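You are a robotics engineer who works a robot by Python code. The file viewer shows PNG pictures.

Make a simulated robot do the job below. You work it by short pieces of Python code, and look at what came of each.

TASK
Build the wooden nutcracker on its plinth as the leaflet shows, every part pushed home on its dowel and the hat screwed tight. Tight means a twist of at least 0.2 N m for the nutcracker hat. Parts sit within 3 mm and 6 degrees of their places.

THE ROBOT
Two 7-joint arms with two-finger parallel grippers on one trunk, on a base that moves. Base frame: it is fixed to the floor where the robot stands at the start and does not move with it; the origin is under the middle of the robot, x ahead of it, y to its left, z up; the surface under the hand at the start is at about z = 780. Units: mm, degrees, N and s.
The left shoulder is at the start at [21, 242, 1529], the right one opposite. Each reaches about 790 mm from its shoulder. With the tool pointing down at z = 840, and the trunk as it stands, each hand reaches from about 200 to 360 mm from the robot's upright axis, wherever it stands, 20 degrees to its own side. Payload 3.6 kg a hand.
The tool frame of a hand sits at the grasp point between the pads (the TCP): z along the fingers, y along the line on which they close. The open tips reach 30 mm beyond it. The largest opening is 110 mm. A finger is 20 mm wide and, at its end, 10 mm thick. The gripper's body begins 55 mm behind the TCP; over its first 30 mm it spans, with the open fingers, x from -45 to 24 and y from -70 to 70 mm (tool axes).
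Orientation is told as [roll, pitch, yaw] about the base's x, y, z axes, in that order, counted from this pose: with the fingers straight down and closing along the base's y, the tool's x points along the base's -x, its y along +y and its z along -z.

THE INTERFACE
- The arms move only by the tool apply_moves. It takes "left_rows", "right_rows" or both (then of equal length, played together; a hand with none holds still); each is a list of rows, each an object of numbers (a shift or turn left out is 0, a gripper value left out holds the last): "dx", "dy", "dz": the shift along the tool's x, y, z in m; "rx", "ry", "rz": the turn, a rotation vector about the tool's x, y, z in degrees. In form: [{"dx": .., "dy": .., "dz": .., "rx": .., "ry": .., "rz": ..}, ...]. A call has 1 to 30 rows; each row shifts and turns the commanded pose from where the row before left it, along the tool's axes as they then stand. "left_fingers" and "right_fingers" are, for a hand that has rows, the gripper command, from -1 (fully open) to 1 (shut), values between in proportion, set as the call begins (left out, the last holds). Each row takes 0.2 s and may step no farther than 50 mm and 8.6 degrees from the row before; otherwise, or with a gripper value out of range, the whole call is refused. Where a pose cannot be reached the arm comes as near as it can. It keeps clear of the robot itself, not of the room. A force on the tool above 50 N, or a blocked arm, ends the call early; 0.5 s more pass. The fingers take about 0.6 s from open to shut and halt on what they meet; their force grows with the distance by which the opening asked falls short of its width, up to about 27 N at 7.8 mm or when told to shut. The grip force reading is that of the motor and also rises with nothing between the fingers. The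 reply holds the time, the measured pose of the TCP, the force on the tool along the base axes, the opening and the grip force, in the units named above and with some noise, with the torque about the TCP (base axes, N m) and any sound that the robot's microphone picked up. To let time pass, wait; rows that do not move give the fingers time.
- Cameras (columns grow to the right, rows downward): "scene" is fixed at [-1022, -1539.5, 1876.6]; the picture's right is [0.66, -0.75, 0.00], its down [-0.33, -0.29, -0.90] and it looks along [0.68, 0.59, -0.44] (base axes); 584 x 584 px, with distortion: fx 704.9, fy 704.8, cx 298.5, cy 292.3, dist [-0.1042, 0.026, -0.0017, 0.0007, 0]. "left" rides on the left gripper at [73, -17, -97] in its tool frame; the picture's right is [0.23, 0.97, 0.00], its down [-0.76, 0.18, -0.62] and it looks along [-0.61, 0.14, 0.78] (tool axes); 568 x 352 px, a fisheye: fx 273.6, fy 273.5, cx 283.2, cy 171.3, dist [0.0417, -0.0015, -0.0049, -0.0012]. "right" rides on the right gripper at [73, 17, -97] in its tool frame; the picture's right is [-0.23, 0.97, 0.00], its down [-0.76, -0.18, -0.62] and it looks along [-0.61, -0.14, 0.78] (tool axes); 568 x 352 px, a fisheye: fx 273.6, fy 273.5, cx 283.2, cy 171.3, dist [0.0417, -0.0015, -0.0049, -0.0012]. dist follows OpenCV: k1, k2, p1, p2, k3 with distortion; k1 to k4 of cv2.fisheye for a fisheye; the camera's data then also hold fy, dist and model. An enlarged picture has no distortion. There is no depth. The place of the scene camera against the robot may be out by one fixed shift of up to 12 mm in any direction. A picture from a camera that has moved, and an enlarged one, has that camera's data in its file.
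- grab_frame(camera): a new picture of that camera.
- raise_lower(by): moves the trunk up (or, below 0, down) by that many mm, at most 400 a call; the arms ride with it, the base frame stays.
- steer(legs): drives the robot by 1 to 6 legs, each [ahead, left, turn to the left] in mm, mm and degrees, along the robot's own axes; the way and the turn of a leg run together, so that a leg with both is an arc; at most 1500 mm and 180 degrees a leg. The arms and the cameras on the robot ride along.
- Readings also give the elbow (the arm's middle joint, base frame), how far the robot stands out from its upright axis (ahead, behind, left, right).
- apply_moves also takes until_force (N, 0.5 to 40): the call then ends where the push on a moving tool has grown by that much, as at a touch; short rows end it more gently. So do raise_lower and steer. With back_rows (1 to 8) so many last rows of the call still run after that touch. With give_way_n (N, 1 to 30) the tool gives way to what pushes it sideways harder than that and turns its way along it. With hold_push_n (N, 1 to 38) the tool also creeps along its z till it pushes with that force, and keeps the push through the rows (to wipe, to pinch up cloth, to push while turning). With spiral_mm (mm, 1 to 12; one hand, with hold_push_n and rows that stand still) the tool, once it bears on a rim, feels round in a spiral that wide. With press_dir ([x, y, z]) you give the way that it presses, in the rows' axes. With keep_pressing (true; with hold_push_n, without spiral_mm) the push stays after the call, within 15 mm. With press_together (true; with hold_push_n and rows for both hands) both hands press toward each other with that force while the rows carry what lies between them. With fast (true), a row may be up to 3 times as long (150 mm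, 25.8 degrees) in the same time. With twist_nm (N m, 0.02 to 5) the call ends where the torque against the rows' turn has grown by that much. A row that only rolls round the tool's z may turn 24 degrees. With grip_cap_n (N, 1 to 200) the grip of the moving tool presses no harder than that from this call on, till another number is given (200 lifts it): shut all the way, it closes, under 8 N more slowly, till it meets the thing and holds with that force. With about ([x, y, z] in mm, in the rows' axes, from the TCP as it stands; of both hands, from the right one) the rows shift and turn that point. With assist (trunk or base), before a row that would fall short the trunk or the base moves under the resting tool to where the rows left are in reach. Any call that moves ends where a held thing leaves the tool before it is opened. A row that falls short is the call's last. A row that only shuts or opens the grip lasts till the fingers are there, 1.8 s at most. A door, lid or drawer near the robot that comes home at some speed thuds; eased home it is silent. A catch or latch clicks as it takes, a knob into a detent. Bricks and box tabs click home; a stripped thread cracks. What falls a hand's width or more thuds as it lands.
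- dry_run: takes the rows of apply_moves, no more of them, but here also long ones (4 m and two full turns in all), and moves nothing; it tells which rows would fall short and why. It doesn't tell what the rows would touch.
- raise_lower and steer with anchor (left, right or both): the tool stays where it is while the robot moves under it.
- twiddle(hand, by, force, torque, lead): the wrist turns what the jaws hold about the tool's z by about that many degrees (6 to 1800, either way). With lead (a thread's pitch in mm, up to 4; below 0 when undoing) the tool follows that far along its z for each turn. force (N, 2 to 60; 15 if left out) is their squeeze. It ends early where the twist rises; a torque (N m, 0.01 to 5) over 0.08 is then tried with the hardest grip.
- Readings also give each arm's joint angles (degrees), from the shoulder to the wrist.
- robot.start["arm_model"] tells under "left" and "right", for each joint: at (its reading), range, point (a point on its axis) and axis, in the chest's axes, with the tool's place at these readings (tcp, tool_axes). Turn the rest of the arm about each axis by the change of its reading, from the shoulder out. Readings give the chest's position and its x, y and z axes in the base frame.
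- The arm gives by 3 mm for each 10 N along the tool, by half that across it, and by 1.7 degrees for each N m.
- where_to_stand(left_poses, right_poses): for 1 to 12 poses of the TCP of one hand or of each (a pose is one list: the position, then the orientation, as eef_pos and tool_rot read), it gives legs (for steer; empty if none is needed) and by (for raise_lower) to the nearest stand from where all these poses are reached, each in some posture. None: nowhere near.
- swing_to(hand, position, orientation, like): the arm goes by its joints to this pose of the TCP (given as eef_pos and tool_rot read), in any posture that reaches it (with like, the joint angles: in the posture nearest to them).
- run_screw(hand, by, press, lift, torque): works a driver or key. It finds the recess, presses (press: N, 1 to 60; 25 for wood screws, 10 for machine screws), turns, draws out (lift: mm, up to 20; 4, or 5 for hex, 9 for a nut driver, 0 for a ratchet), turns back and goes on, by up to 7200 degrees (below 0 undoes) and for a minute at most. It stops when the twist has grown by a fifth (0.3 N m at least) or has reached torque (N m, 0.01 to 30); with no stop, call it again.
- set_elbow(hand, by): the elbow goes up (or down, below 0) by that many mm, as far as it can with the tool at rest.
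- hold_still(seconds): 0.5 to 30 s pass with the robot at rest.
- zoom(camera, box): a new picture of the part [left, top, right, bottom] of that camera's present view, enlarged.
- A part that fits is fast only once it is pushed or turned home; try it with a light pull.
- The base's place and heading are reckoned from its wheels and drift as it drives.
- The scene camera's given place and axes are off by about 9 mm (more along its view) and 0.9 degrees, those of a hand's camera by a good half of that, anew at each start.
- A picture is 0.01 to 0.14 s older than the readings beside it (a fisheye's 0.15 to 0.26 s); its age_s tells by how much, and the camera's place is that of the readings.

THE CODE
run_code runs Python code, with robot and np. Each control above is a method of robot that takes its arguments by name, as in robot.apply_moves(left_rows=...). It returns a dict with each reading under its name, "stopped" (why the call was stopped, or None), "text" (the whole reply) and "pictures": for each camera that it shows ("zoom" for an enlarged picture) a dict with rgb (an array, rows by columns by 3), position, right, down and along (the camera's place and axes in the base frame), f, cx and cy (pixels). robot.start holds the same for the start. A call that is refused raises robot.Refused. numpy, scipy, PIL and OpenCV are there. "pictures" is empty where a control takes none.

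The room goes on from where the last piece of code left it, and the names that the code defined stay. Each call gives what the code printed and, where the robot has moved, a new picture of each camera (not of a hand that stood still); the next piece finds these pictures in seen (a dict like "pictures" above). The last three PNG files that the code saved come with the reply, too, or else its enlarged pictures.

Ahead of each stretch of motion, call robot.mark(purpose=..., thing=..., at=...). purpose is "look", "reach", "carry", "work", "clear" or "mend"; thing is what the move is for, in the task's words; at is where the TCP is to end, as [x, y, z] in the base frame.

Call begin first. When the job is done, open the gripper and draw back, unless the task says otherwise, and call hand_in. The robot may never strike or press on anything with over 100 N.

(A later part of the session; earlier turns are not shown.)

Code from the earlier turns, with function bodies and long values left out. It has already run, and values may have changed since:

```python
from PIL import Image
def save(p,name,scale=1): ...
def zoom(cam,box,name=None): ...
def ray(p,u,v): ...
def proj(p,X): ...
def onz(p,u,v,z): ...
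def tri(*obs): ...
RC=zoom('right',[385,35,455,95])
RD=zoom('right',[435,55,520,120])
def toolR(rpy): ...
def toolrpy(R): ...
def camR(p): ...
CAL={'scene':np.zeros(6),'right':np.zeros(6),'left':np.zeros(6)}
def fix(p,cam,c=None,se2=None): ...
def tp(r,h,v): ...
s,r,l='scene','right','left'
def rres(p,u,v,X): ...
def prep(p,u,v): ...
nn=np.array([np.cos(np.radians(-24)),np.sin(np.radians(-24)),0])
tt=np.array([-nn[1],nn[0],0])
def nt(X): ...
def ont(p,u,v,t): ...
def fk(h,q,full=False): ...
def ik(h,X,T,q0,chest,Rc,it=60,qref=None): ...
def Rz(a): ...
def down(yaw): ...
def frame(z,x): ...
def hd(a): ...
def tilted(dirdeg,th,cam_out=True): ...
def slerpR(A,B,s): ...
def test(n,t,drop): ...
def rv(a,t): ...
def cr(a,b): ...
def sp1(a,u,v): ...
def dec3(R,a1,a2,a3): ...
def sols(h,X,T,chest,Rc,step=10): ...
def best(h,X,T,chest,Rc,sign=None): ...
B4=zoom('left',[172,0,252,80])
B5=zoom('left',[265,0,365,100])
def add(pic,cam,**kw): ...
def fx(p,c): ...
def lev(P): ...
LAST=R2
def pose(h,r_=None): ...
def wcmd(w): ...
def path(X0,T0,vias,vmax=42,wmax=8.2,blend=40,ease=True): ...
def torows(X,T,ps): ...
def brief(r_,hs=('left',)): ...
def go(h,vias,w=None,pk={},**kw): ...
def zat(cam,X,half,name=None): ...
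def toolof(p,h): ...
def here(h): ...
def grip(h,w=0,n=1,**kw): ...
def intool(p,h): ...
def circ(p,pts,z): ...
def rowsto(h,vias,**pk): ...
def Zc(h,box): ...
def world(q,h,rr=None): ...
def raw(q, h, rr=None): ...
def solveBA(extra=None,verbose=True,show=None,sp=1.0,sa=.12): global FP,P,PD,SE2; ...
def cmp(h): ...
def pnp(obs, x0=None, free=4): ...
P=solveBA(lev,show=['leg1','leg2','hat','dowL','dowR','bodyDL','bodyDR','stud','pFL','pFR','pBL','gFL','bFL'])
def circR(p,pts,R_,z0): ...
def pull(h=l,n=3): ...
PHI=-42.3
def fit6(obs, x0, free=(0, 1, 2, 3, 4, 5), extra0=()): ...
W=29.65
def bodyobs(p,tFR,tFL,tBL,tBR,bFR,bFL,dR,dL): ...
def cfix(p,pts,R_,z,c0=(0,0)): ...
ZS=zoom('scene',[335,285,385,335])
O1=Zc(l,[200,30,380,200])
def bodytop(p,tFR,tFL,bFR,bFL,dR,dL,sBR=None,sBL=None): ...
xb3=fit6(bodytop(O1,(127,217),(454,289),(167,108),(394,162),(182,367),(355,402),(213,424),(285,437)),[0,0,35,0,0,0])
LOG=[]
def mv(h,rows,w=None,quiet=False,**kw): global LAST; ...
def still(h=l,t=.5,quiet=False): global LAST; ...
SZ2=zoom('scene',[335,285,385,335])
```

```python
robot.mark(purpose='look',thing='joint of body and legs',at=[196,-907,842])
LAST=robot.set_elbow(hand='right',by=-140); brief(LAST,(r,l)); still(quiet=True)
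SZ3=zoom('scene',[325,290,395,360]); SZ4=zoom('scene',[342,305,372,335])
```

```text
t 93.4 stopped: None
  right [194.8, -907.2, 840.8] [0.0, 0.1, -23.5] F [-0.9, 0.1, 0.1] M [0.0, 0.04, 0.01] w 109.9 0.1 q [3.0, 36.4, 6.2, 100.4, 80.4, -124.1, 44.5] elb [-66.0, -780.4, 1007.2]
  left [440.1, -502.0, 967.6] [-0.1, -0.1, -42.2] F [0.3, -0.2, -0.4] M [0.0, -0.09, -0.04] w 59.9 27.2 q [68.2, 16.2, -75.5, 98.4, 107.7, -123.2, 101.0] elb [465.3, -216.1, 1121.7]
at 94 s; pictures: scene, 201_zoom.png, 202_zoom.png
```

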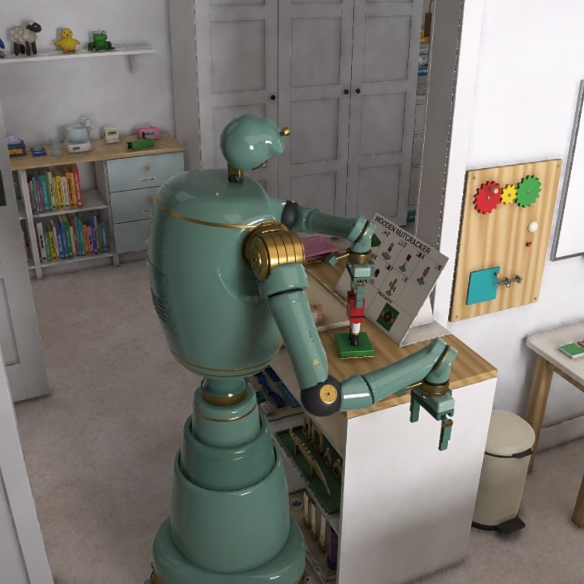

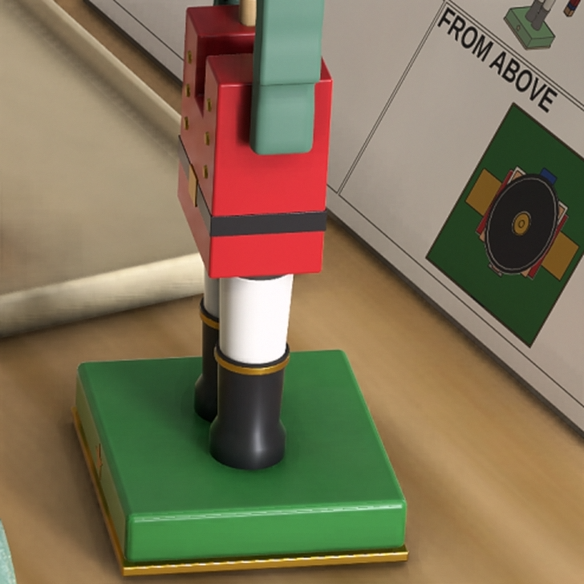

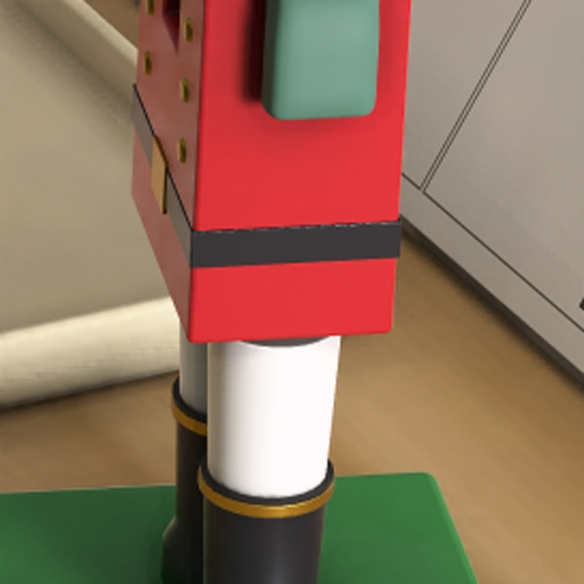

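```python
SZ5=zoom('scene',[335,285,385,335])
def edgeprof(p,u,v0,v1):
    a=p['rgb'][v0:v1,u-5:u+6].astype(float).mean(1); return [(v0+i,)+tuple(x.round().astype(int)) for i,x in enumerate(a)]
for p in (SZ2,SZ5,ZS):
    a=p['rgb'][:,300:320].astype(float).mean(1); red=a[:,0]-a[:,1]; g=np.diff(red); 
    print([ (i+.5,int(g[i])) for i in range(340,470) if abs(g[i])>25])
save({'rgb':np.hstack([SZ2['rgb'][300:584,150:400],SZ5['rgb'][300:584,150:400]])},'a.png',2.5)
# the leaflet, rectified
zl=Image.open('001_zoom.png') if False else None
import os; print(sorted(os.listdir('.'))[:12])
```

```text
[(363.5, -41), (364.5, -47), (365.5, -35), (391.5, 31), (392.5, 49), (393.5, 47), (394.5, 25), (449.5, -30), (450.5, -41), (451.5, -35)]
[(353.5, -38), (354.5, -47), (355.5, -38), (381.5, 27), (382.5, 46), (383.5, 48), (384.5, 28), (439.5, -26), (440.5, -40), (441.5, -39)]
[(353.5, 31), (354.5, 44), (355.5, 43), (356.5, 26), (364.5, -35), (365.5, -47), (366.5, -38), (392.5, 26), (393.5, 43), (394.5, 46), (395.5, 32), (450.5, -28), (451.5, -39), (452.5, -35)]
['.link', '.mark', '.new', '.shown', 'a.png', 'now.json', 'pics', 'printed.txt']
at 94 s; pictures: a.png
```

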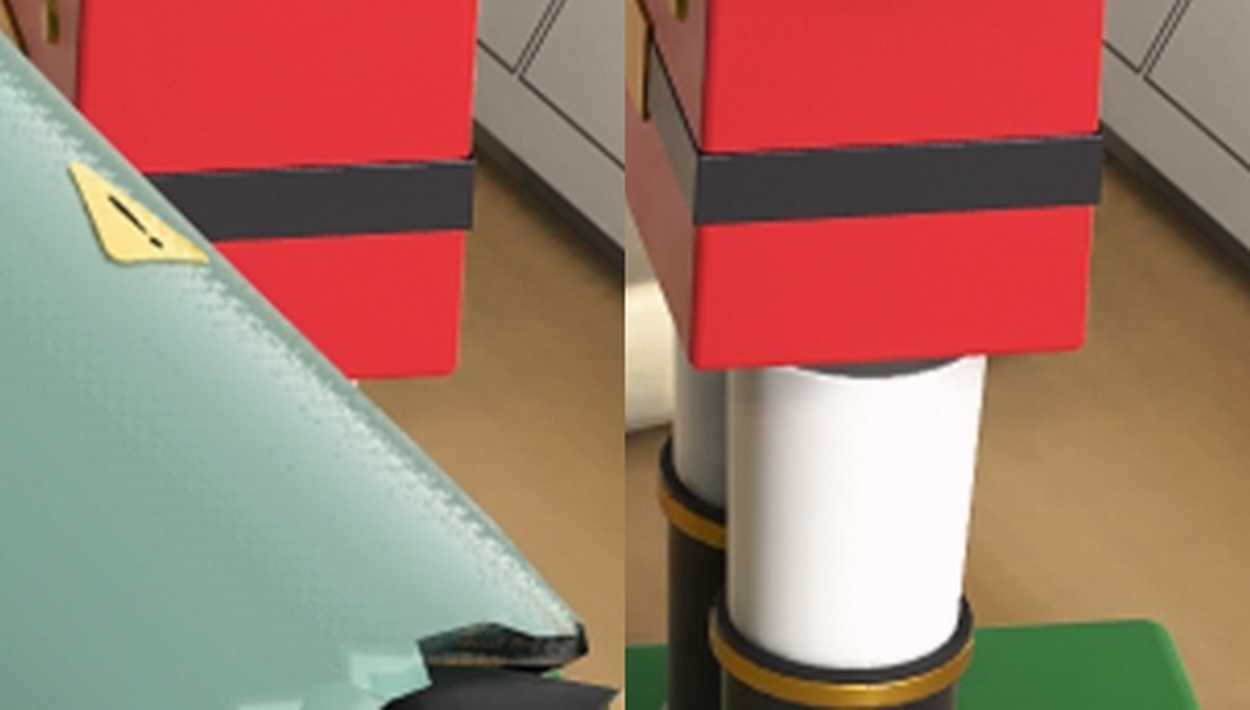

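```python
robot.mark(purpose='work',thing='body',at=[440.3,-502.2,964])
mv(l,[{},{},{},{},dict(rz=1.2),dict(rz=-1.2),dict(rz=-1.2),dict(rz=1.2),{},{}],hold_push_n=16)
SZ6=zoom('scene',[342,305,372,335])
```

```text
t 96.1 stopped: None
  left [440.9, -501.1, 964.6] [0.1, -0.2, -42.1] F [1.7, 0.3, 15.7] M [0.13, 0.07, -0.01] w 59.9 27.1 q [67.9, 16.2, -75.7, 98.0, 106.8, -122.7, 100.5] elb [468.7, -215.6, 1120.2]
  > left joints allow a turn about the tool's z of: [280.0, -80.0]
at 96 s; pictures: scene, left, 206_zoom.png
```

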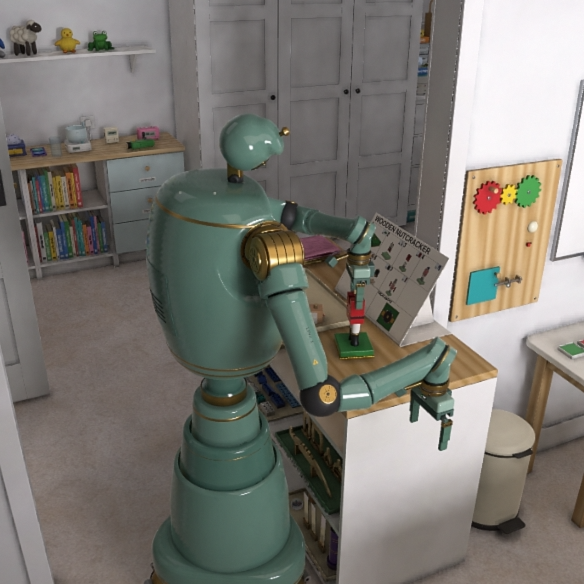

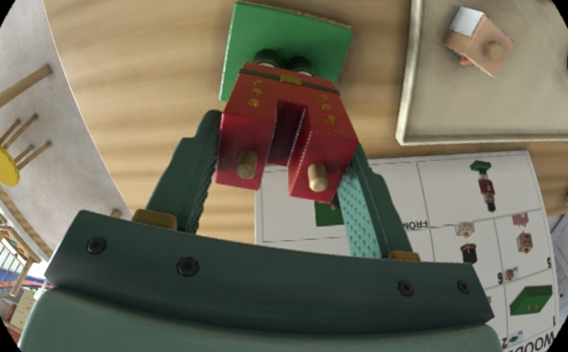

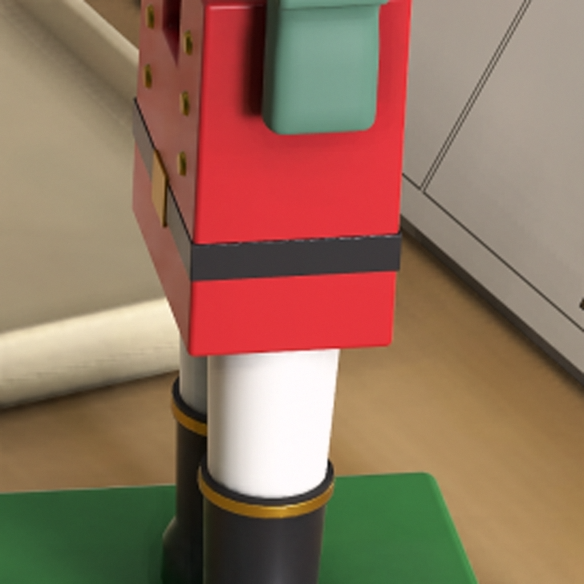

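```python
mv(l,[dict(dz=-.0045)],quiet=True)
grip(l,70,quiet=True)
X,T=pose(l); FC=np.array([440.5,-502.0,0]); eb=hd(PHI); el=hd(PHI+90)
robot.mark(purpose='work',thing='body',at=[451,-490,999])
go(l,[([X[0],X[1],1005],down(PHI),5),(FC+el*16+[0,0,1005],down(PHI))],quiet=True)
grip(l,0,quiet=True); still()
T1=Zc(l,[200,30,380,200]); SZ7=zoom('scene',[335,275,385,325])
```

```text
t 100.1 stopped: None
  left [451.1, -492.2, 1001.6] [-0.1, -0.1, -42.6] F [-0.7, -0.5, -0.3] M [0.04, 0.03, -0.01] w 0.0 20.1 q [73.7, 18.8, -75.9, 100.6, 114.4, -124.4, 102.1] elb [478.2, -207.3, 1151.2]
at 100 s; pictures: scene, left, 214_zoom.png, 215_zoom.png
```

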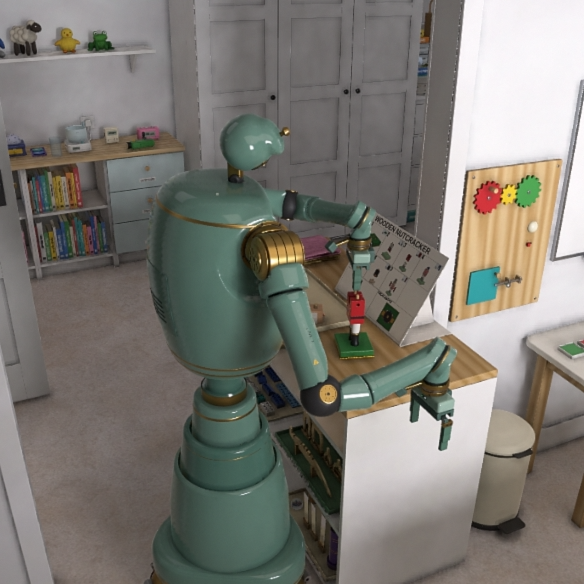

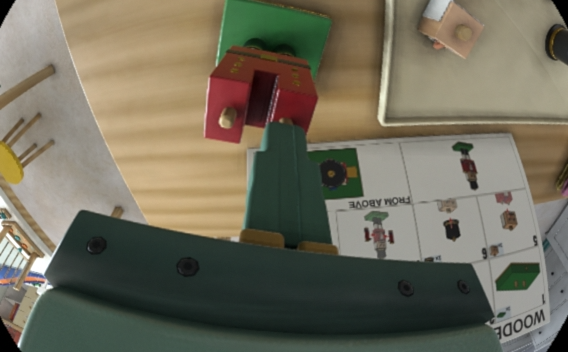

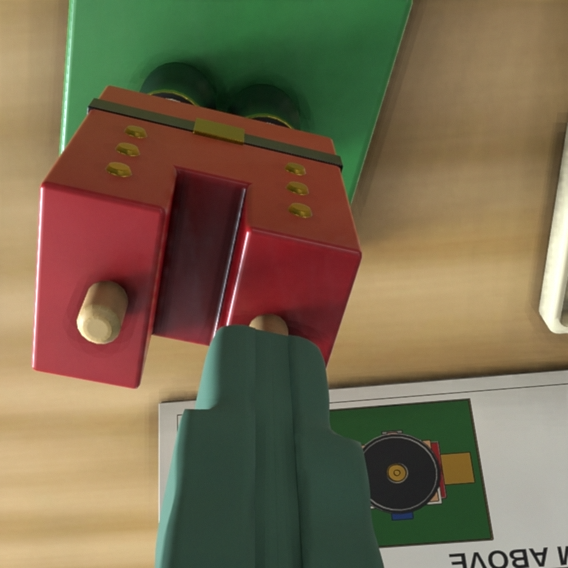

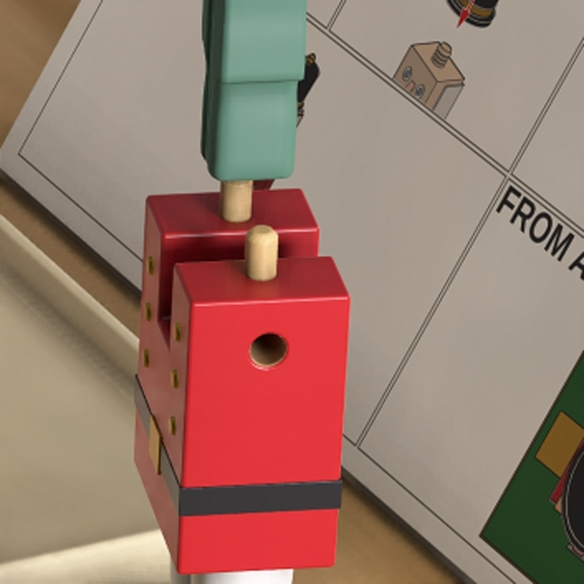

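```python
LF1=zoom(l,[420,130,530,240]); LF2=zoom(l,[290,135,410,255])
mv(l,[dict(dz=.002)]+[{}]*9,hold_push_n=38)
SZ8=zoom('scene',[342,305,372,335])
```

```text
t 102.2 stopped: None
  left [450.5, -492.8, 1000.6] [0.3, -0.4, -42.6] F [0.2, 3.2, 35.9] M [0.25, -0.03, 0.0] w 0.0 21.2 q [73.5, 18.5, -76.1, 99.9, 113.5, -124.0, 101.4] elb [478.3, -207.1, 1149.4]
  > left joints allow a turn about the tool's z of: [290.0, -80.0]
at 102 s; pictures: scene, 217_zoom.png, 218_zoom.png, 220_zoom.png
```

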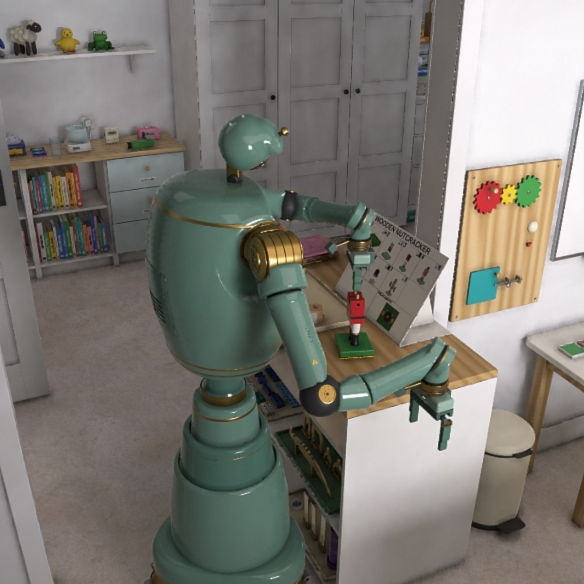

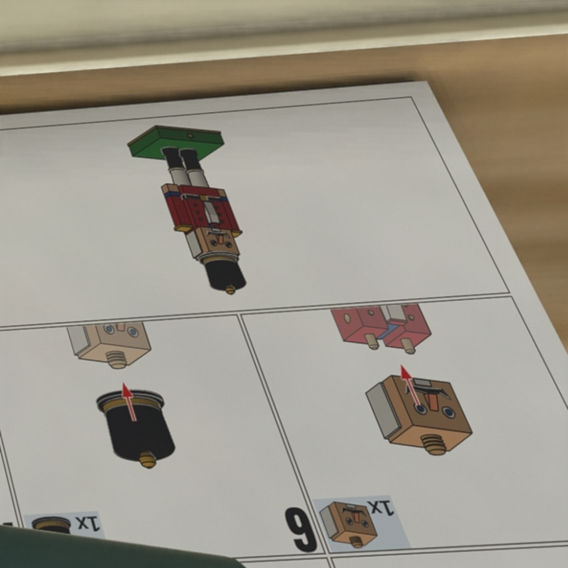

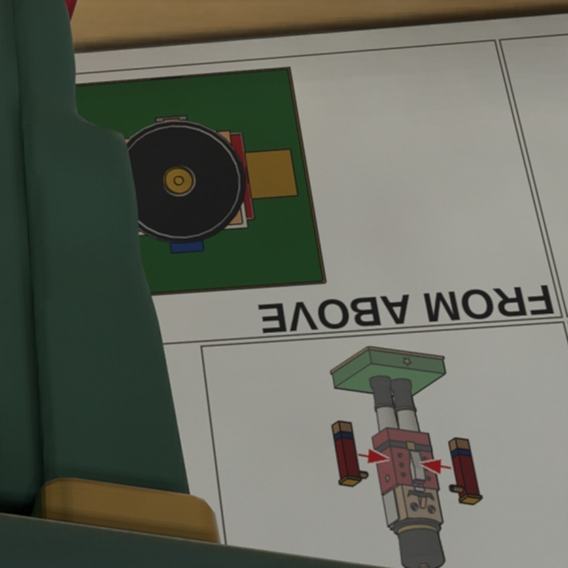

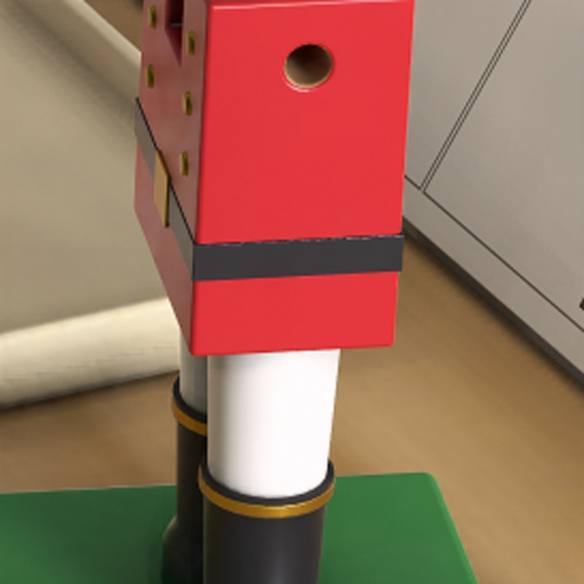

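```python
robot.mark(purpose='work',thing='body',at=[429,-514,999])
mv(l,[dict(dz=-.009),dict(dz=-.008),dict(dy=-.016),dict(dy=-.015),dict(dz=.003)],quiet=True)
mv(l,[{}]*10,hold_push_n=38)
SZ9=zoom('scene',[342,305,372,335]); T2=Zc(l,[220,0,400,180])
```

```text
t 105.7 stopped: None
  left [430.2, -513.6, 999.0] [0.2, -0.3, -42.7] F [1.3, 5.1, 35.9] M [0.22, -0.01, -0.01] w 0.0 21.3 q [75.0, 14.1, -78.6, 98.3, 113.3, -122.5, 104.1] elb [473.6, -233.0, 1153.3]
  > left joints allow a turn about the tool's z of: [290.0, -80.0]
at 106 s; pictures: scene, left, 224_zoom.png, 225_zoom.png
```

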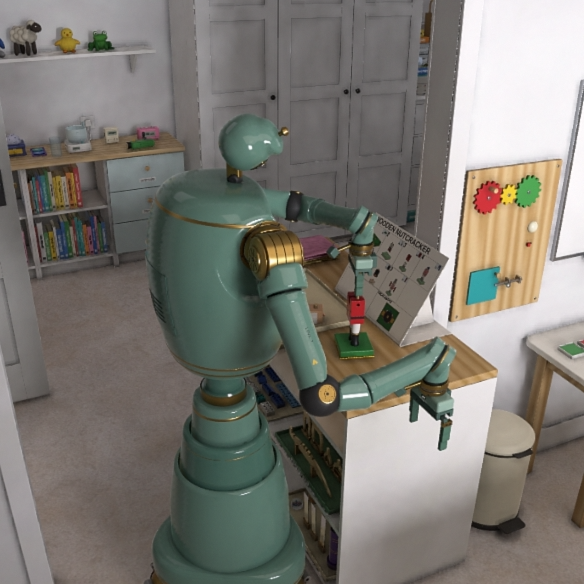

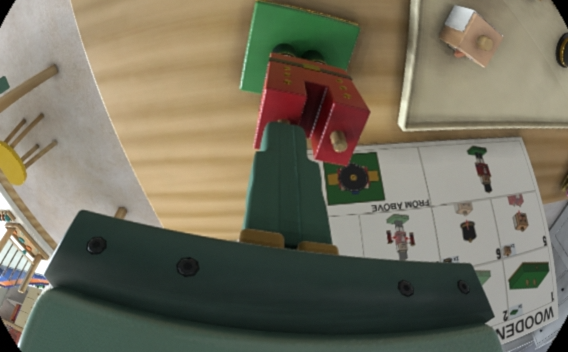

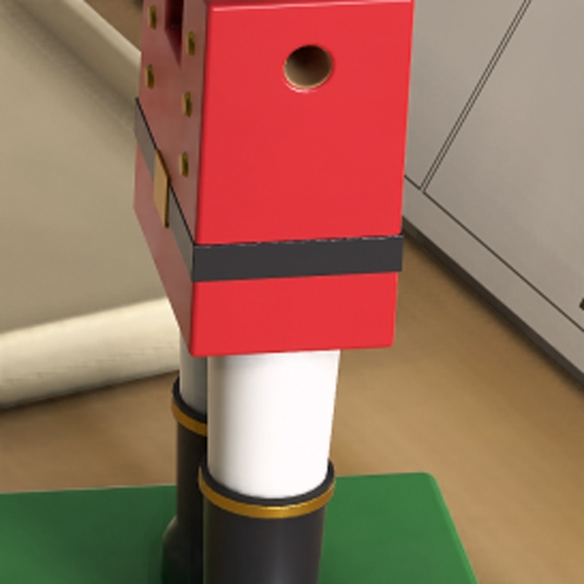

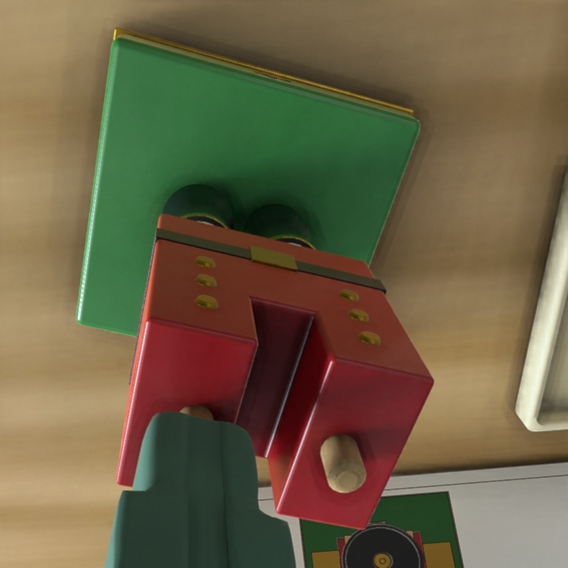

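```python
JC=(P['j1']+P['j2']+P['j5']+P['j6'])/4
ja=(P['j5']+P['j6']-P['j1']-P['j2']); print(JC,np.degrees(np.arctan2(ja[1],ja[0])))
for k in ('j1','j2','j3','j4','j5','j6','b1','b2','b3','b4'): print(k,nt(P[k]))
Rc=np.array(LAST['chest axes']).T; ch=np.array(LAST['chest position'])
for nme,X_,T_ in (('pick66',JC+hd(66)*30,down(66)),('pick-114',JC+hd(66)*30,down(-114)),('place',FC+eb*31+[0,0,960],down(PHI))):
    so=[x for x in sols(l,X_,T_,ch,Rc) if x[1][5]<0]; print(nme,[(int(x[0]),x[1].round().astype(int).tolist(),int(x[2][2])) for x in so[::2]])
X,T=pose(l)
robot.mark(purpose='reach',thing='jaw lever',at=[448,-228,860])
go(l,[([X[0],X[1],1025],down(PHI),15),(np.r_[(JC+hd(66)*25+hd(-24)*15)[:2],935],down(-10))],w=36)
still()
U1=Zc(l,[200,20,380,200]); RU1=LAST
```

```text
[ 433.82 -259.11  855.99] 65.50305515345168
j1 [494.48 -86.17 856.94]
j2 [508.48 -86.11 856.61]
j3 [494.96 -83.7  817.17]
j4 [508.29 -84.   816.75]
j5 [495.09 -34.85 855.45]
j6 [508.77 -33.9  854.95]
b1 [483.11 -76.43 783.42]
b2 [520.43 -76.4  782.47]
b3 [520.24 -76.98 838.5 ]
b4 [482.9  -37.88 838.63]
pick66 [(2, [5, -20, 22, 122, 40, -148, 119], 960), (6, [0, -4, 10, 122, 65, -158, 147], 944), (9, [-1, 13, -1, 122, 78, -153, 162], 951), (3, [1, 30, -13, 122, 82, -138, 169], 981)]
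pick-114 [(2, [5, -20, 22, 122, 40, -148, -61], 960), (6, [0, -4, 10, 122, 65, -158, -33], 944), (11, [-1, 13, -1, 122, 78, -153, -18], 951), (22, [1, 30, -13, 122, 82, -138, -11], 981), (22, [8, 45, -28, 122, 82, -120, -8], 1030), (22, [26, 58, -53, 122, 82, -102, -5], 1092), (22, [60, 63, -93, 122, 80, -83, -2], 1159), (15, [91, 57, -132, 122, 78, -64, 3], 1224)]
place [(5, [48, 1, -46, 88, 103, -158, 104], 1043), (28, [59, 9, -62, 88, 103, -136, 97], 1084), (35, [72, 13, -79, 88, 106, -116, 92], 1139), (36, [86, 13, -97, 88, 110, -96, 87], 1202), (32, [99, 10, -115, 88, 117, -78, 80], 1264), (16, [110, 2, -131, 88, 127, -61, 71], 1319), (1, [119, -7, -145, 88, 144, -46, 56], 1359)]
t 108.0 stopped: None
  left [457.4, -243.0, 922.9] [0.0, 0.4, -10.0] F [-0.6, 0.5, -0.2] M [0.05, 0.01, 0.0] w 35.9 0.1 q [54.2, 64.8, -73.8, 127.7, 95.1, -100.5, 106.5] elb [408.8, 37.6, 1159.3]
  > left joints allow a turn about the tool's z of: [280.0, -60.0]
t 108.5 stopped: None
  left [457.4, -243.1, 922.7] [0.0, 0.4, -10.0] F [0.0, 0.9, -0.1] M [0.01, 0.01, 0.0] w 35.9 0.0 q [54.3, 64.8, -73.8, 127.7, 95.1, -100.6, 106.6] elb [408.8, 37.6, 1159.3]
at 109 s; pictures: scene, left, 230_zoom.png
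```

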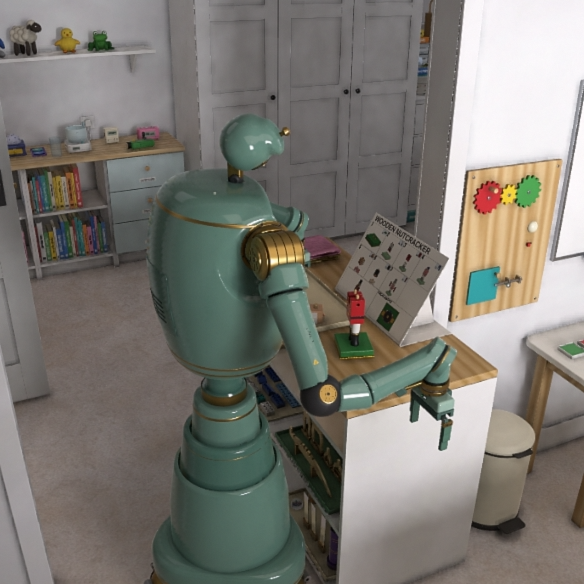

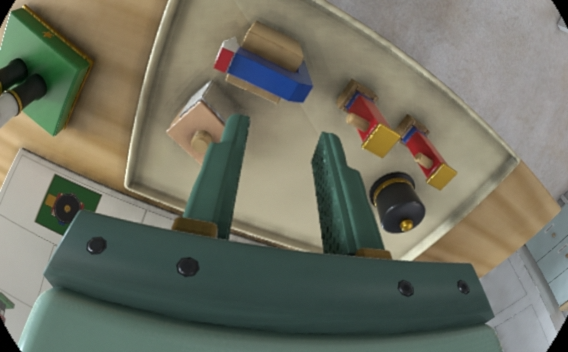

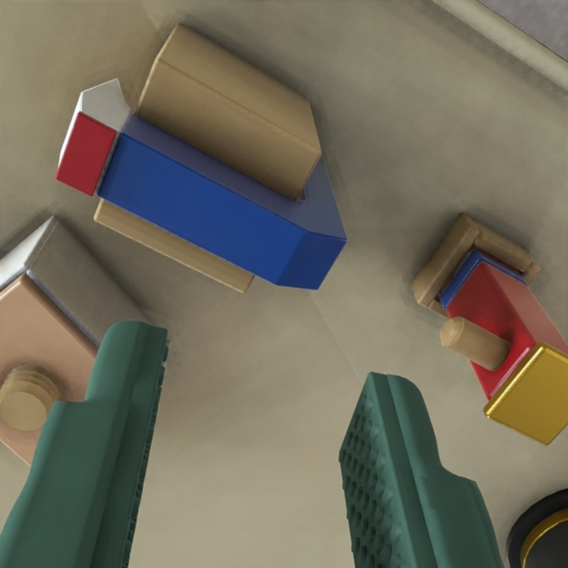

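```python
U2=Zc(l,[208,12,318,112]); U3=Zc(l,[330,70,465,195]); U4=Zc(l,[160,75,250,170])
```

```text
at 109 s; pictures: 232_zoom.png, 233_zoom.png, 234_zoom.png
```

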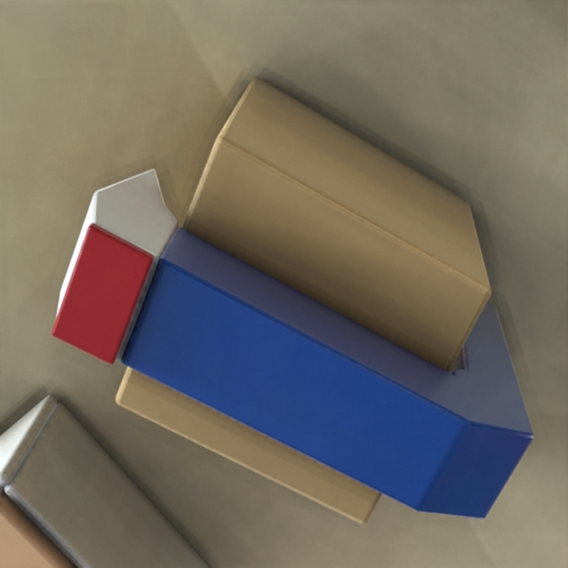

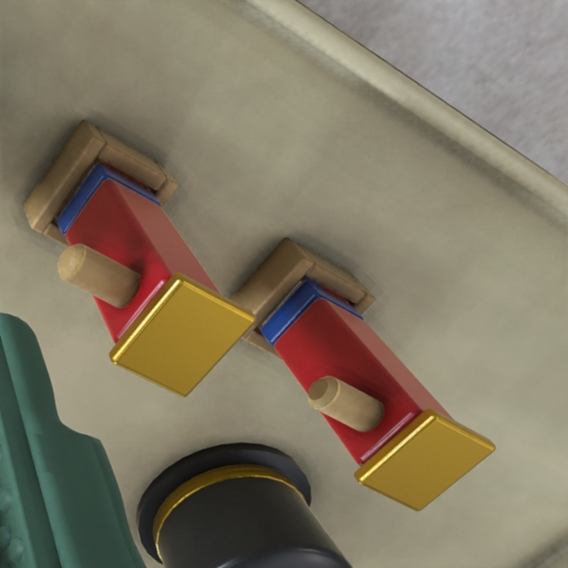

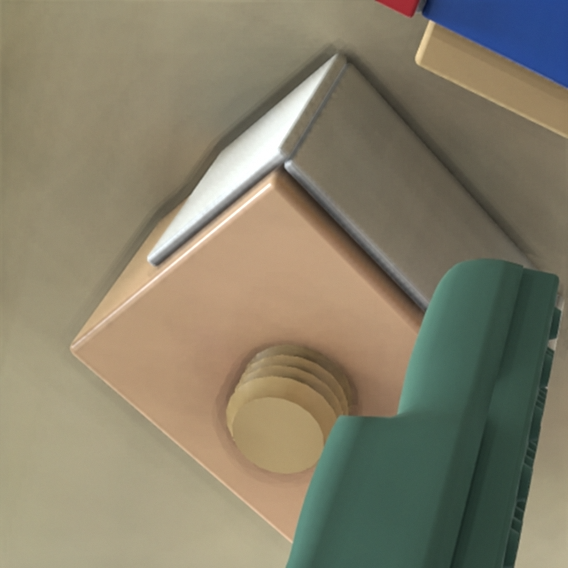

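```python
rU2,rU3,rU4=[raw(q,l,RU1) for q in (U2,U3,U4)]
add(rU2,l,j1=(91,224),j2=(52,333),j3=(154,169),j5=(470,423),j6=(417,510),b1=(255,77),b3=(115,403),b4=(490,291),j7=(532,435),j8=(485,517),j9=(163,259),j10=(121,361))
add(RC,r,j7=(438,337),j8=(402,396),j9=(241,301),j10=(213,364)); add(B4,l,j8=(489,109))
add(rU4,l,h3=(70,349),hBa=(277,168),stud=(279,435),h1=(338,54))
add(rU3,l,a2top=(183,336),a1top=(426,461),a2dow=(69,262),a1dow=(319,392),e2a=(178,274),e2b=(256,319),e2c=(186,396),e2d=(109,357),e1a=(429,410),e1b=(496,447),e1c=(418,511),e1d=(354,477))
add(B5,l,e2a=(134,51),e2b=(215,73),e2c=(190,175),e2d=(114,153),e1a=(415,137),e1b=(488,157),e1c=(453,252),e1d=(382,231))
add(RD,r,e2a=(219,292),e2b=(271,305),e2c=(229,364),e2d=(180,351),e1a=(391,332),e1b=(443,344),e1c=(393,399),e1d=(347,387))
P=solveBA(lev,show=['j1','j2','j3','j4','j5','j6','j7','j8','j9','j10','b1','b3','b4','stud','h3','h4','hBa','hBb','a1top','a2top','a1dow','a2dow','e1a','e1b','e1c','e1d','e2a','e2b','e2c','e2d','hat'])
for k in ('j1','j2','j3','j4','j5','j6','j7','j8','j9','j10','b3','b4','e1a','e1b','e1c','e1d','a1dow','e2a','e2b','e2c','e2d','a2dow'): print(k,nt(P[k]))
def onn(p,u,v,n):
    o,d=ray(p,u,v); return o+d*(n-o@nn)/(d@nn)
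k_=tuple(np.round(rU2['position'],0)); u2=fix(rU2,l,CAL[l]+PD[k_]); n0=nt(P['j5'])[0]
for nme,uv in dict(lipF=(91,224),lipB=(152,254),bulge=(95,192),tipF=(154,169),tipB=(165,205),inner=(177,220),barF=(179,227),barB=(452,372),levIn=(468,372),levIn2=(464,345),levBack=(495,298),ch=(532,435)).items(): print(nme,nt(onn(u2,*uv,n0)))
```

```text
{'scene': array([10.28, 13.73, -9.23, -0.69,  0.11, -0.53]), 'right': array([ 0.74,  1.74, 11.15,  0.45, -0.06,  0.08]), 'left': array([-0.24, -3.67,  3.99,  0.14,  0.26, -0.01])} [ 1.02 -0.63 -0.38] [ 9.66  0.49 30.01]
sd [0.36 0.52 0.6  0.18 0.13 0.08 0.31 0.48 0.66 0.15 0.11 0.07 1.34 1.46 0.13 0.08 0.18 0.47]
  pose [ 135. -863. 1209.] [-0.1  -0.1   0.44  0.07 -0.1   0.11]
  pose [ 288. -425. 1210.] [ 0.03 -0.61  0.6  -0.02  0.1  -0.11]
  pose [ 291.  321. 1211.] [-0.57  0.2   0.06 -0.03 -0.02  0.18]
  pose [ 369. -469. 1070.] [-0.2  -0.26 -0.26 -0.03  0.02 -0.05]
  pose [ 383. -247. 1020.] [-0.03 -0.14 -0.61 -0.01  0.05  0.04]
  pose [ 437. -181. 1212.] [ 1.17 -0.56  0.57  0.09 -0.07 -0.02]
  pose [ 460. -448.  979.] [ 1.02  1.01 -0.49 -0.03  0.09 -0.05]
pBR [ 436.67 -576.34  803.7 ] [0.5 1.  0.2 2.1]
hat [ 585.57 -103.7   842.72] [0.2 1.  0.6 0.8]
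a1top [ 502.07 -109.8   860.68] [0.5 0.3 0.3 0.1 0.2]
a2top [ 473.09 -173.4   860.52] [0.9 0.3 0.1 0.3 0.2]
a1dow [ 492.1  -133.14  849.55] [0.7 0.7 0.9 0.6 0.1]
a2dow [ 462.95 -196.72  850.11] [0.8 0.4 0.3 0.1]
j1 [ 417.6  -279.66  856.69] [0.4 0.2 0.1]
j2 [ 430.22 -285.52  856.66] [0.3 0.1 0.1]
j3 [ 418.64 -278.    817.48] [0.2 0.1 0.1]
j4 [ 430.69 -283.5   816.82] [0.1 0.1]
j5 [ 438.9  -233.17  855.41] [0.1 0.2 0.1]
j6 [ 450.75 -239.12  856.3 ] [0.6 0.6 0.1]
b1 [ 410.76 -266.38  783.57] [0.3 0.1 0. ]
b3 [ 444.65 -281.97  838.67] [0.5 0.1 0.4 0.2]
b4 [ 426.94 -230.67  838.21] [0.4 0.4 0.1]
trayFL [520.14  66.41 792.98] [2.7 2.  0.2]
h3 [ 493.45 -337.21  826.54] [0.3 1.4 0.5 0.3 0.2]
h4 [ 530.75 -306.44  826.28] [0.3 0.1 0.2 0.1]
hBa [ 465.16 -304.24  826.01] [0.7 0.4 0.6 0.7]
hBb [ 503.46 -272.76  826.1 ] [0.4 0.2 0.1]
stud [ 498.28 -305.29  839.05] [0.3 0.3 0.  0.1]
j7 [ 442.97 -223.84  847.4 ] [0. 0.]
j8 [ 455.4  -229.01  846.71] [0.1 0.2 0.1]
j9 [ 421.46 -271.76  855.13] [0.1 0.2]
j10 [ 433.19 -277.32  856.97] [0.1 0.3]
e2a [ 459.74 -178.17  859.52] [0.2 0.2 0.4]
e2b [ 467.63 -160.55  861.26] [0.1 0.4 0.3]
e2c [ 486.99 -169.    861.16] [0.1 0.1 0.4]
e2d [ 479.17 -186.69  859.5 ] [0.1 0.1 0.3]
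e1a [ 489.26 -114.01  858.8 ] [0.  0.1 0.1]
e1b [496.28 -97.21 861.84] [0.1 0.2 0.4]
e1c [ 515.88 -105.7   861.49] [0.1 0.1 0.3]
e1d [ 508.17 -122.96  859.47] [0.1 0.1 0.3]
[1.05 0.25 1.39 0.19 0.04 0.05 0.08 0.09 0.13 0.03 0.1  0.1  0.08 0.25 0.14 0.67]
j1 [495.24 -85.63 856.69]
j2 [509.15 -85.85 856.66]
j3 [495.52 -83.69 817.48]
j4 [508.76 -83.82 816.82]
j5 [495.79 -34.5  855.41]
j6 [509.04 -35.11 856.3 ]
j7 [495.72 -24.32 847.4 ]
j8 [509.18 -23.98 846.71]
j9 [495.55 -76.84 855.13]
j10 [508.53 -77.15 856.97]
b3 [520.9  -76.73 838.67]
b4 [483.85 -37.08 838.21]
e1a [493.34  94.85 858.8 ]
e1b [492.91 113.05 861.84]
e1c [514.27 113.27 861.49]
e1d [514.25  94.36 859.47]
a1dow [503.71  78.53 849.55]
e2a [492.46  24.23 859.52]
e2b [492.51  43.53 861.26]
e2c [513.62  43.69 861.16]
e2d [513.68  24.34 859.5 ]
a2dow [502.94   8.59 850.11]
lipF [495.79 -85.77 855.  ]
lipB [495.79 -78.25 854.35]
bulge [495.79 -87.77 841.86]
tipF [495.79 -83.77 816.6 ]
tipB [495.79 -79.96 831.32]
inner [495.79 -77.7  835.21]
barF [495.79 -77.06 837.83]
barB [495.79 -36.29 837.78]
levIn [495.79 -33.46 833.72]
levIn2 [495.79 -33.36 820.95]
levBack [495.79 -24.55 779.92]
ch [495.79 -24.24 847.12]
at 109 s; pictures: none, as the robot has not moved
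```

```python
YJ=-114.0
JG=502.3*nn-23.0*tt
robot.mark(purpose='reach',thing='jaw lever',at=[float(JG[0]),float(JG[1]),847])
go(l,[(JG+[0,0,912],down(-100),10),(JG+[0,0,880],down(YJ))],quiet=True)
still()
V1=Zc(l,[200,80,380,245]); RV1=LAST
```

```text
t 112.5 stopped: None
  left [447.2, -224.5, 878.8] [0.0, 0.3, -114.0] F [-1.4, -0.4, 0.2] M [0.02, 0.01, -0.02] w 35.9 0.1 q [46.2, 65.8, -74.2, 125.5, 84.7, -93.1, -1.8] elb [394.6, 47.6, 1144.8]
at 112 s; pictures: scene, left, 238_zoom.png
```

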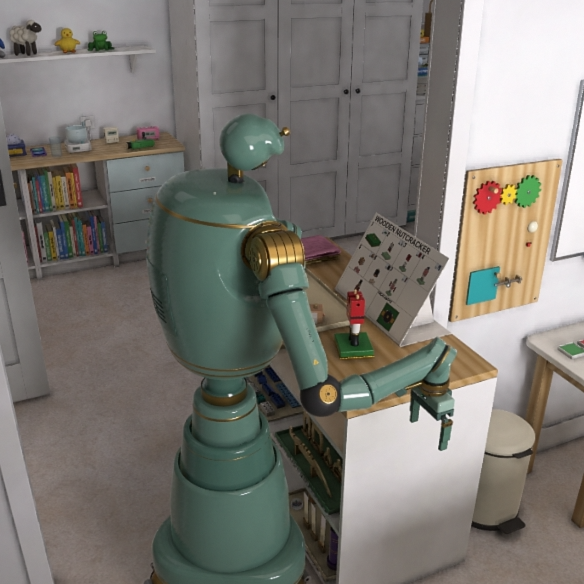

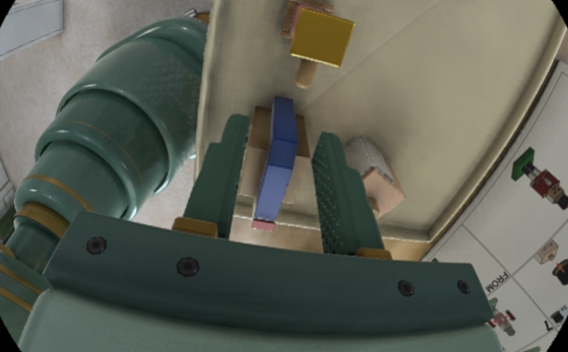

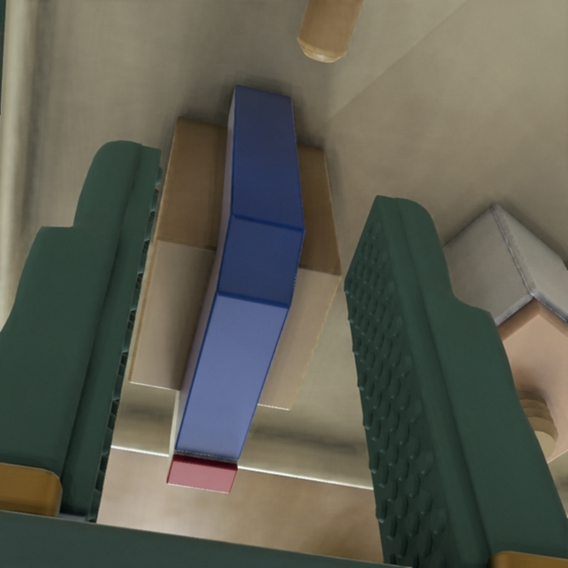

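```python
# jaw model: origin on top at the lever's back face, x toward the back, z down
def jawobs(p,j7,j8,j5,j6,j9,j10,j1,j2,lo7=None,lo8=None):
    w=6.8; ob=[(p,*j7,[0,-w,8.6]),(p,*j8,[0,w,8.6]),(p,*j5,[-10.6,-w,0]),(p,*j6,[-10.6,w,0]),(p,*j9,[-52.8,-w,0]),(p,*j10,[-52.8,w,0]),(p,*j1,[-61.5,-w,-1]),(p,*j2,[-61.5,w,-1])]
    if lo7: ob+=[(p,*lo7,lambda e:[e[0],-w,e[1]]),(p,*lo8,lambda e:[e[0],w,e[1]])]
    return ob
xj=fit6(jawobs(V1,(231,215),(305,229),(216,292),(290,307),(174,453),(238,461),(166,483),(231,492),(236,85),(291,96)),[0,0,23,0,0,0],free=(0,1,2,5),extra0=[0,60])
print('block',onz(V1,155,239,xj[2]+17.5),onz(V1,341,276,xj[2]+17.5),onz(V1,129,381,xj[2]+17.5),onz(V1,290,409,xj[2]+17.5))
V2=Zc(l,[270,0,370,100])
```

```text
pose [ 0.24  1.55 20.54  0.    0.    0.3 ] extra [-1.88 70.1 ] res [0.2 0.2 0.1 0.3 0.2 0.3 0.2 0.3 0.3 0.2]
block [-13.64 -17.17  38.04] [-13.87  19.96  38.04] [-51.71 -17.13  38.04] [-52.05  19.47  38.04]
at 112 s; pictures: 240_zoom.png
```

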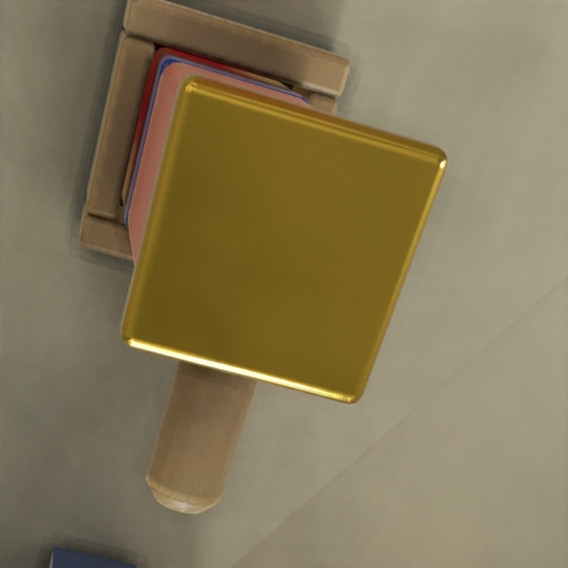

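```python
rV1,rV2=raw(V1,l,RV1),raw(V2,l,RV1)
add(rV1,l,j7=(231,215),j8=(305,229),j5=(216,292),j6=(290,307),j9=(174,453),j10=(238,461),j1=(166,483),j2=(231,492),b4=(155,239),b3=(290,409),hBb=(535,302))
add(rV2,l,e2a=(121,343),e2b=(186,75),e2c=(449,151),e2d=(359,404),a2dow=(183,503))
mv(l,[dict(dx=.0003,dy=.001,dz=.011),dict(dy=.0005,dz=.014),dict(dz=.006)],w=28,quiet=True)
grip(l,0); still(quiet=True)
V3=Zc(l,[200,80,380,245]); RV3=LAST
```

```text
t 114.0 stopped: None
  left [450.9, -225.5, 848.9] [-0.1, 0.3, -114.0] F [-0.5, 0.0, -0.4] M [-0.04, 0.0, 0.02] w 13.6 27.3 q [43.4, 63.3, -75.0, 120.8, 80.0, -89.2, -4.5] elb [393.2, 40.6, 1129.7]
  > left joints allow a turn about the tool's z of: [170.0, -180.0]
at 115 s; pictures: scene, left, 244_zoom.png
```

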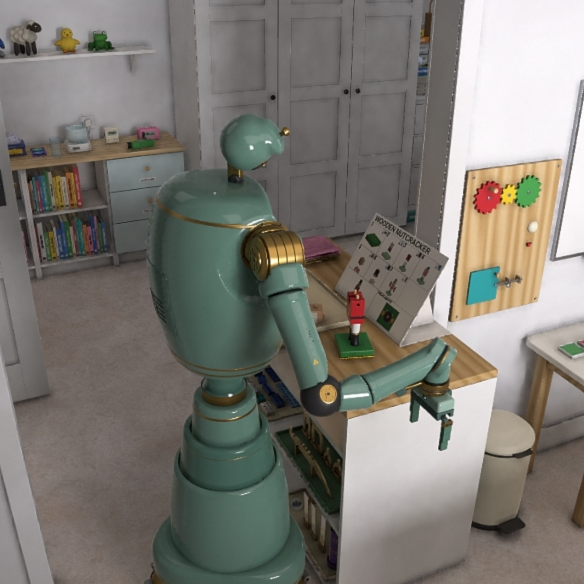

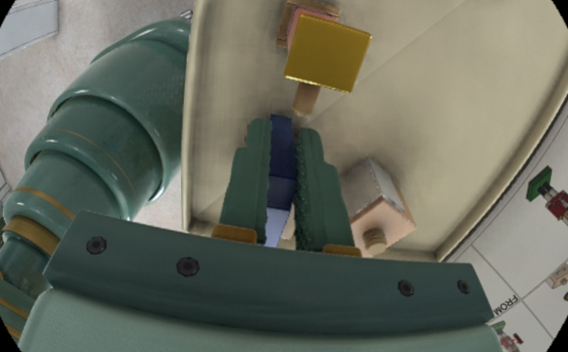

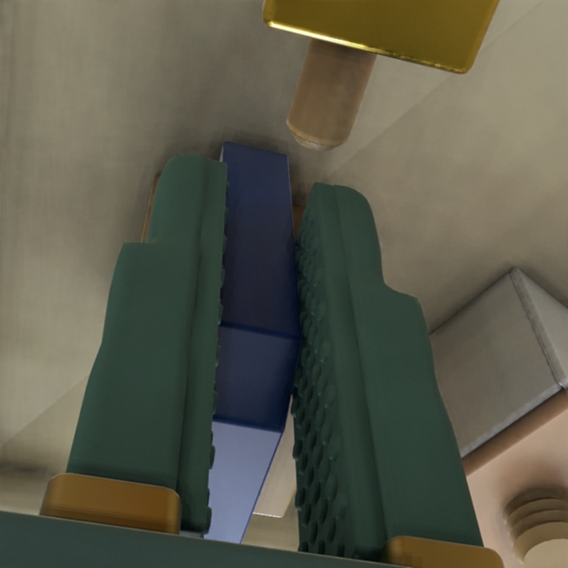

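```python
w=6.8
xj=fit6([(V3,218,322,[0,-w,8.6]),(V3,299,339,[0,w,8.6]),(V3,212,418,[-10.6,-w,0]),(V3,284,433,[-10.6,w,0]),(V3,223,141,[-1.9,-w,70]),(V3,288,154,[-1.9,w,70])],[0,0,-10,0,0,0],free=(0,1,2))
X,T=pose(l); YJ2=PHI-180; Q=FC+eb*36
robot.mark(purpose='carry',thing='jaw lever',at=[float((FC+eb*32)[0]),float((FC+eb*32)[1]),941])
go(l,[([X[0],X[1],955],down(YJ),35),(Q+el*70+[0,0,1050],down(-190),50),(Q+[0,0,1050],down(YJ2),20),(Q+[0,0,997],down(YJ2))],quiet=True)
still()
V4=Zc(l,[190,60,390,245]); RV4=LAST; SZ=zoom('scene',[335,268,385,318])
```

```text
pose [-0.02  0.22 -9.32  0.    0.    0.  ] extra [] res [0.5 0.9 2.1 0.8 0.6 0.4]
t 119.0 stopped: None
  left [466.0, -525.9, 996.7] [0.0, 0.3, 137.8] F [0.5, 0.9, 0.0] M [-0.02, -0.01, -0.02] w 13.6 27.3 q [66.4, 10.2, -65.4, 90.4, 111.0, -135.6, -78.4] elb [455.9, -242.6, 1119.9]
at 119 s; pictures: scene, left, 249_zoom.png, 250_zoom.png
```

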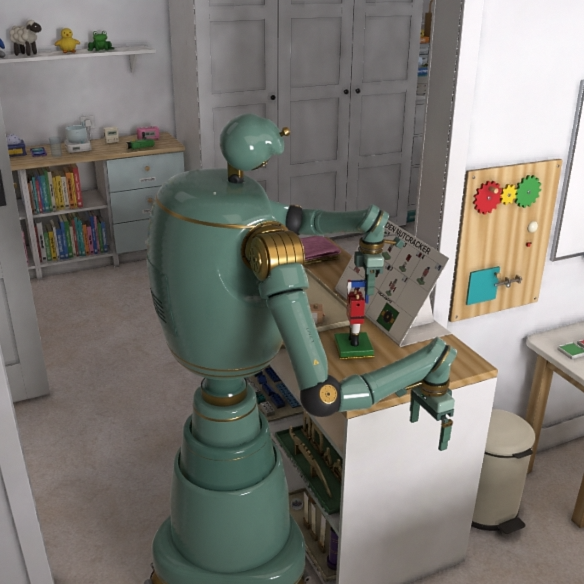

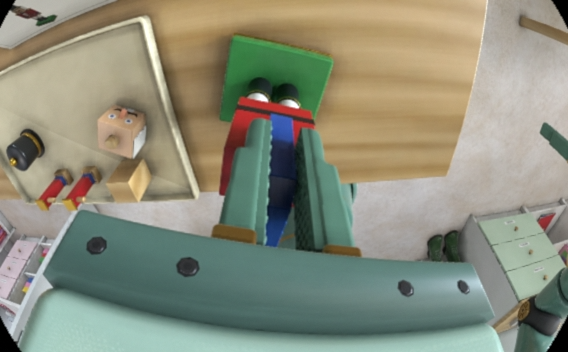

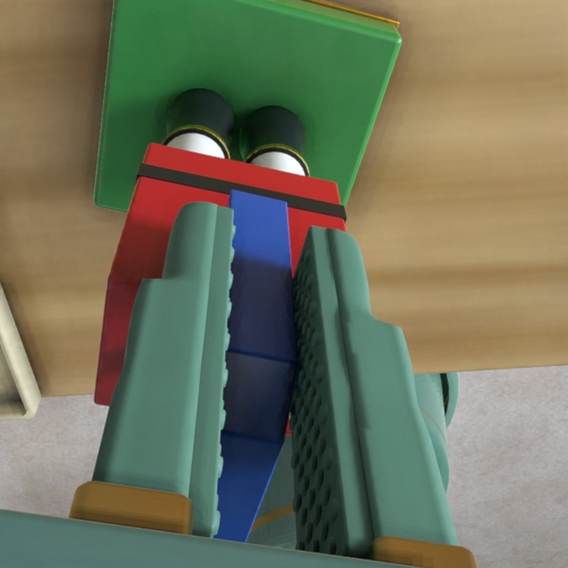

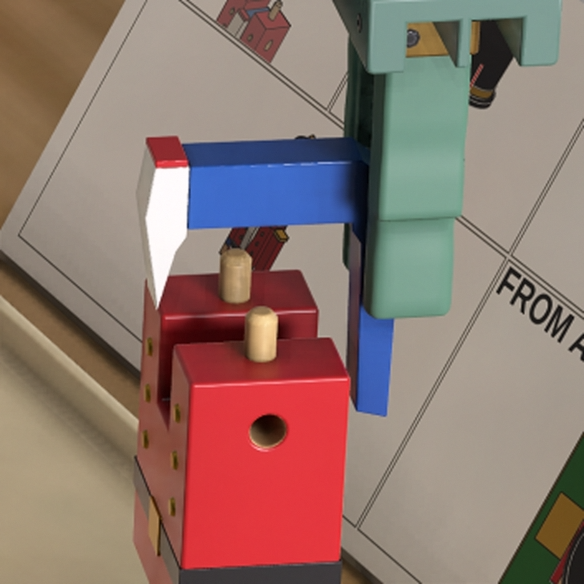

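```python
ob=[(V4,106,278,[19.4,-W,0]),(V4,94,401,[-19.4,-W,0]),(V4,149,143,[19.4,-W,75.3]),(V4,337,181,[19.4,W,75.3]),(V4,401,38,[49.3,54,152.2]),(V4,94,203,[-49.3,-54,152.2])]
xb=fit6(ob,[-36,0,40,0,0,0],free=(0,1,2,5))
xb=fit6(ob[:4],[-36,0,40,0,0,0],free=(0,1,2))
V5=Zc(l,[212,60,332,180]); V6=Zc(l,[90,95,160,165])
print(cfix(V4,[(200,88),(180,95),(166,115),(220,96),(233,115)],13.7,xb[2]+152.2,(-36,-15)),cfix(V4,[(275,105),(255,112),(241,131),(294,112),(306,131)],13.7,xb[2]+152.2,(-36,15)))
```

```text
pose [-38.61  -1.04  40.78   0.     0.     0.23] extra [] res [0.4 0.5 0.5 1.  0.5 0.5]
pose [-38.04  -0.83  40.     0.     0.     0.  ] extra [] res [0.4 0.4 0.6 0.5]
(array([-39.82, -16.26]), 0.38) (array([-39.55,  14.78]), 0.27)
at 119 s; pictures: 252_zoom.png, 253_zoom.png
```

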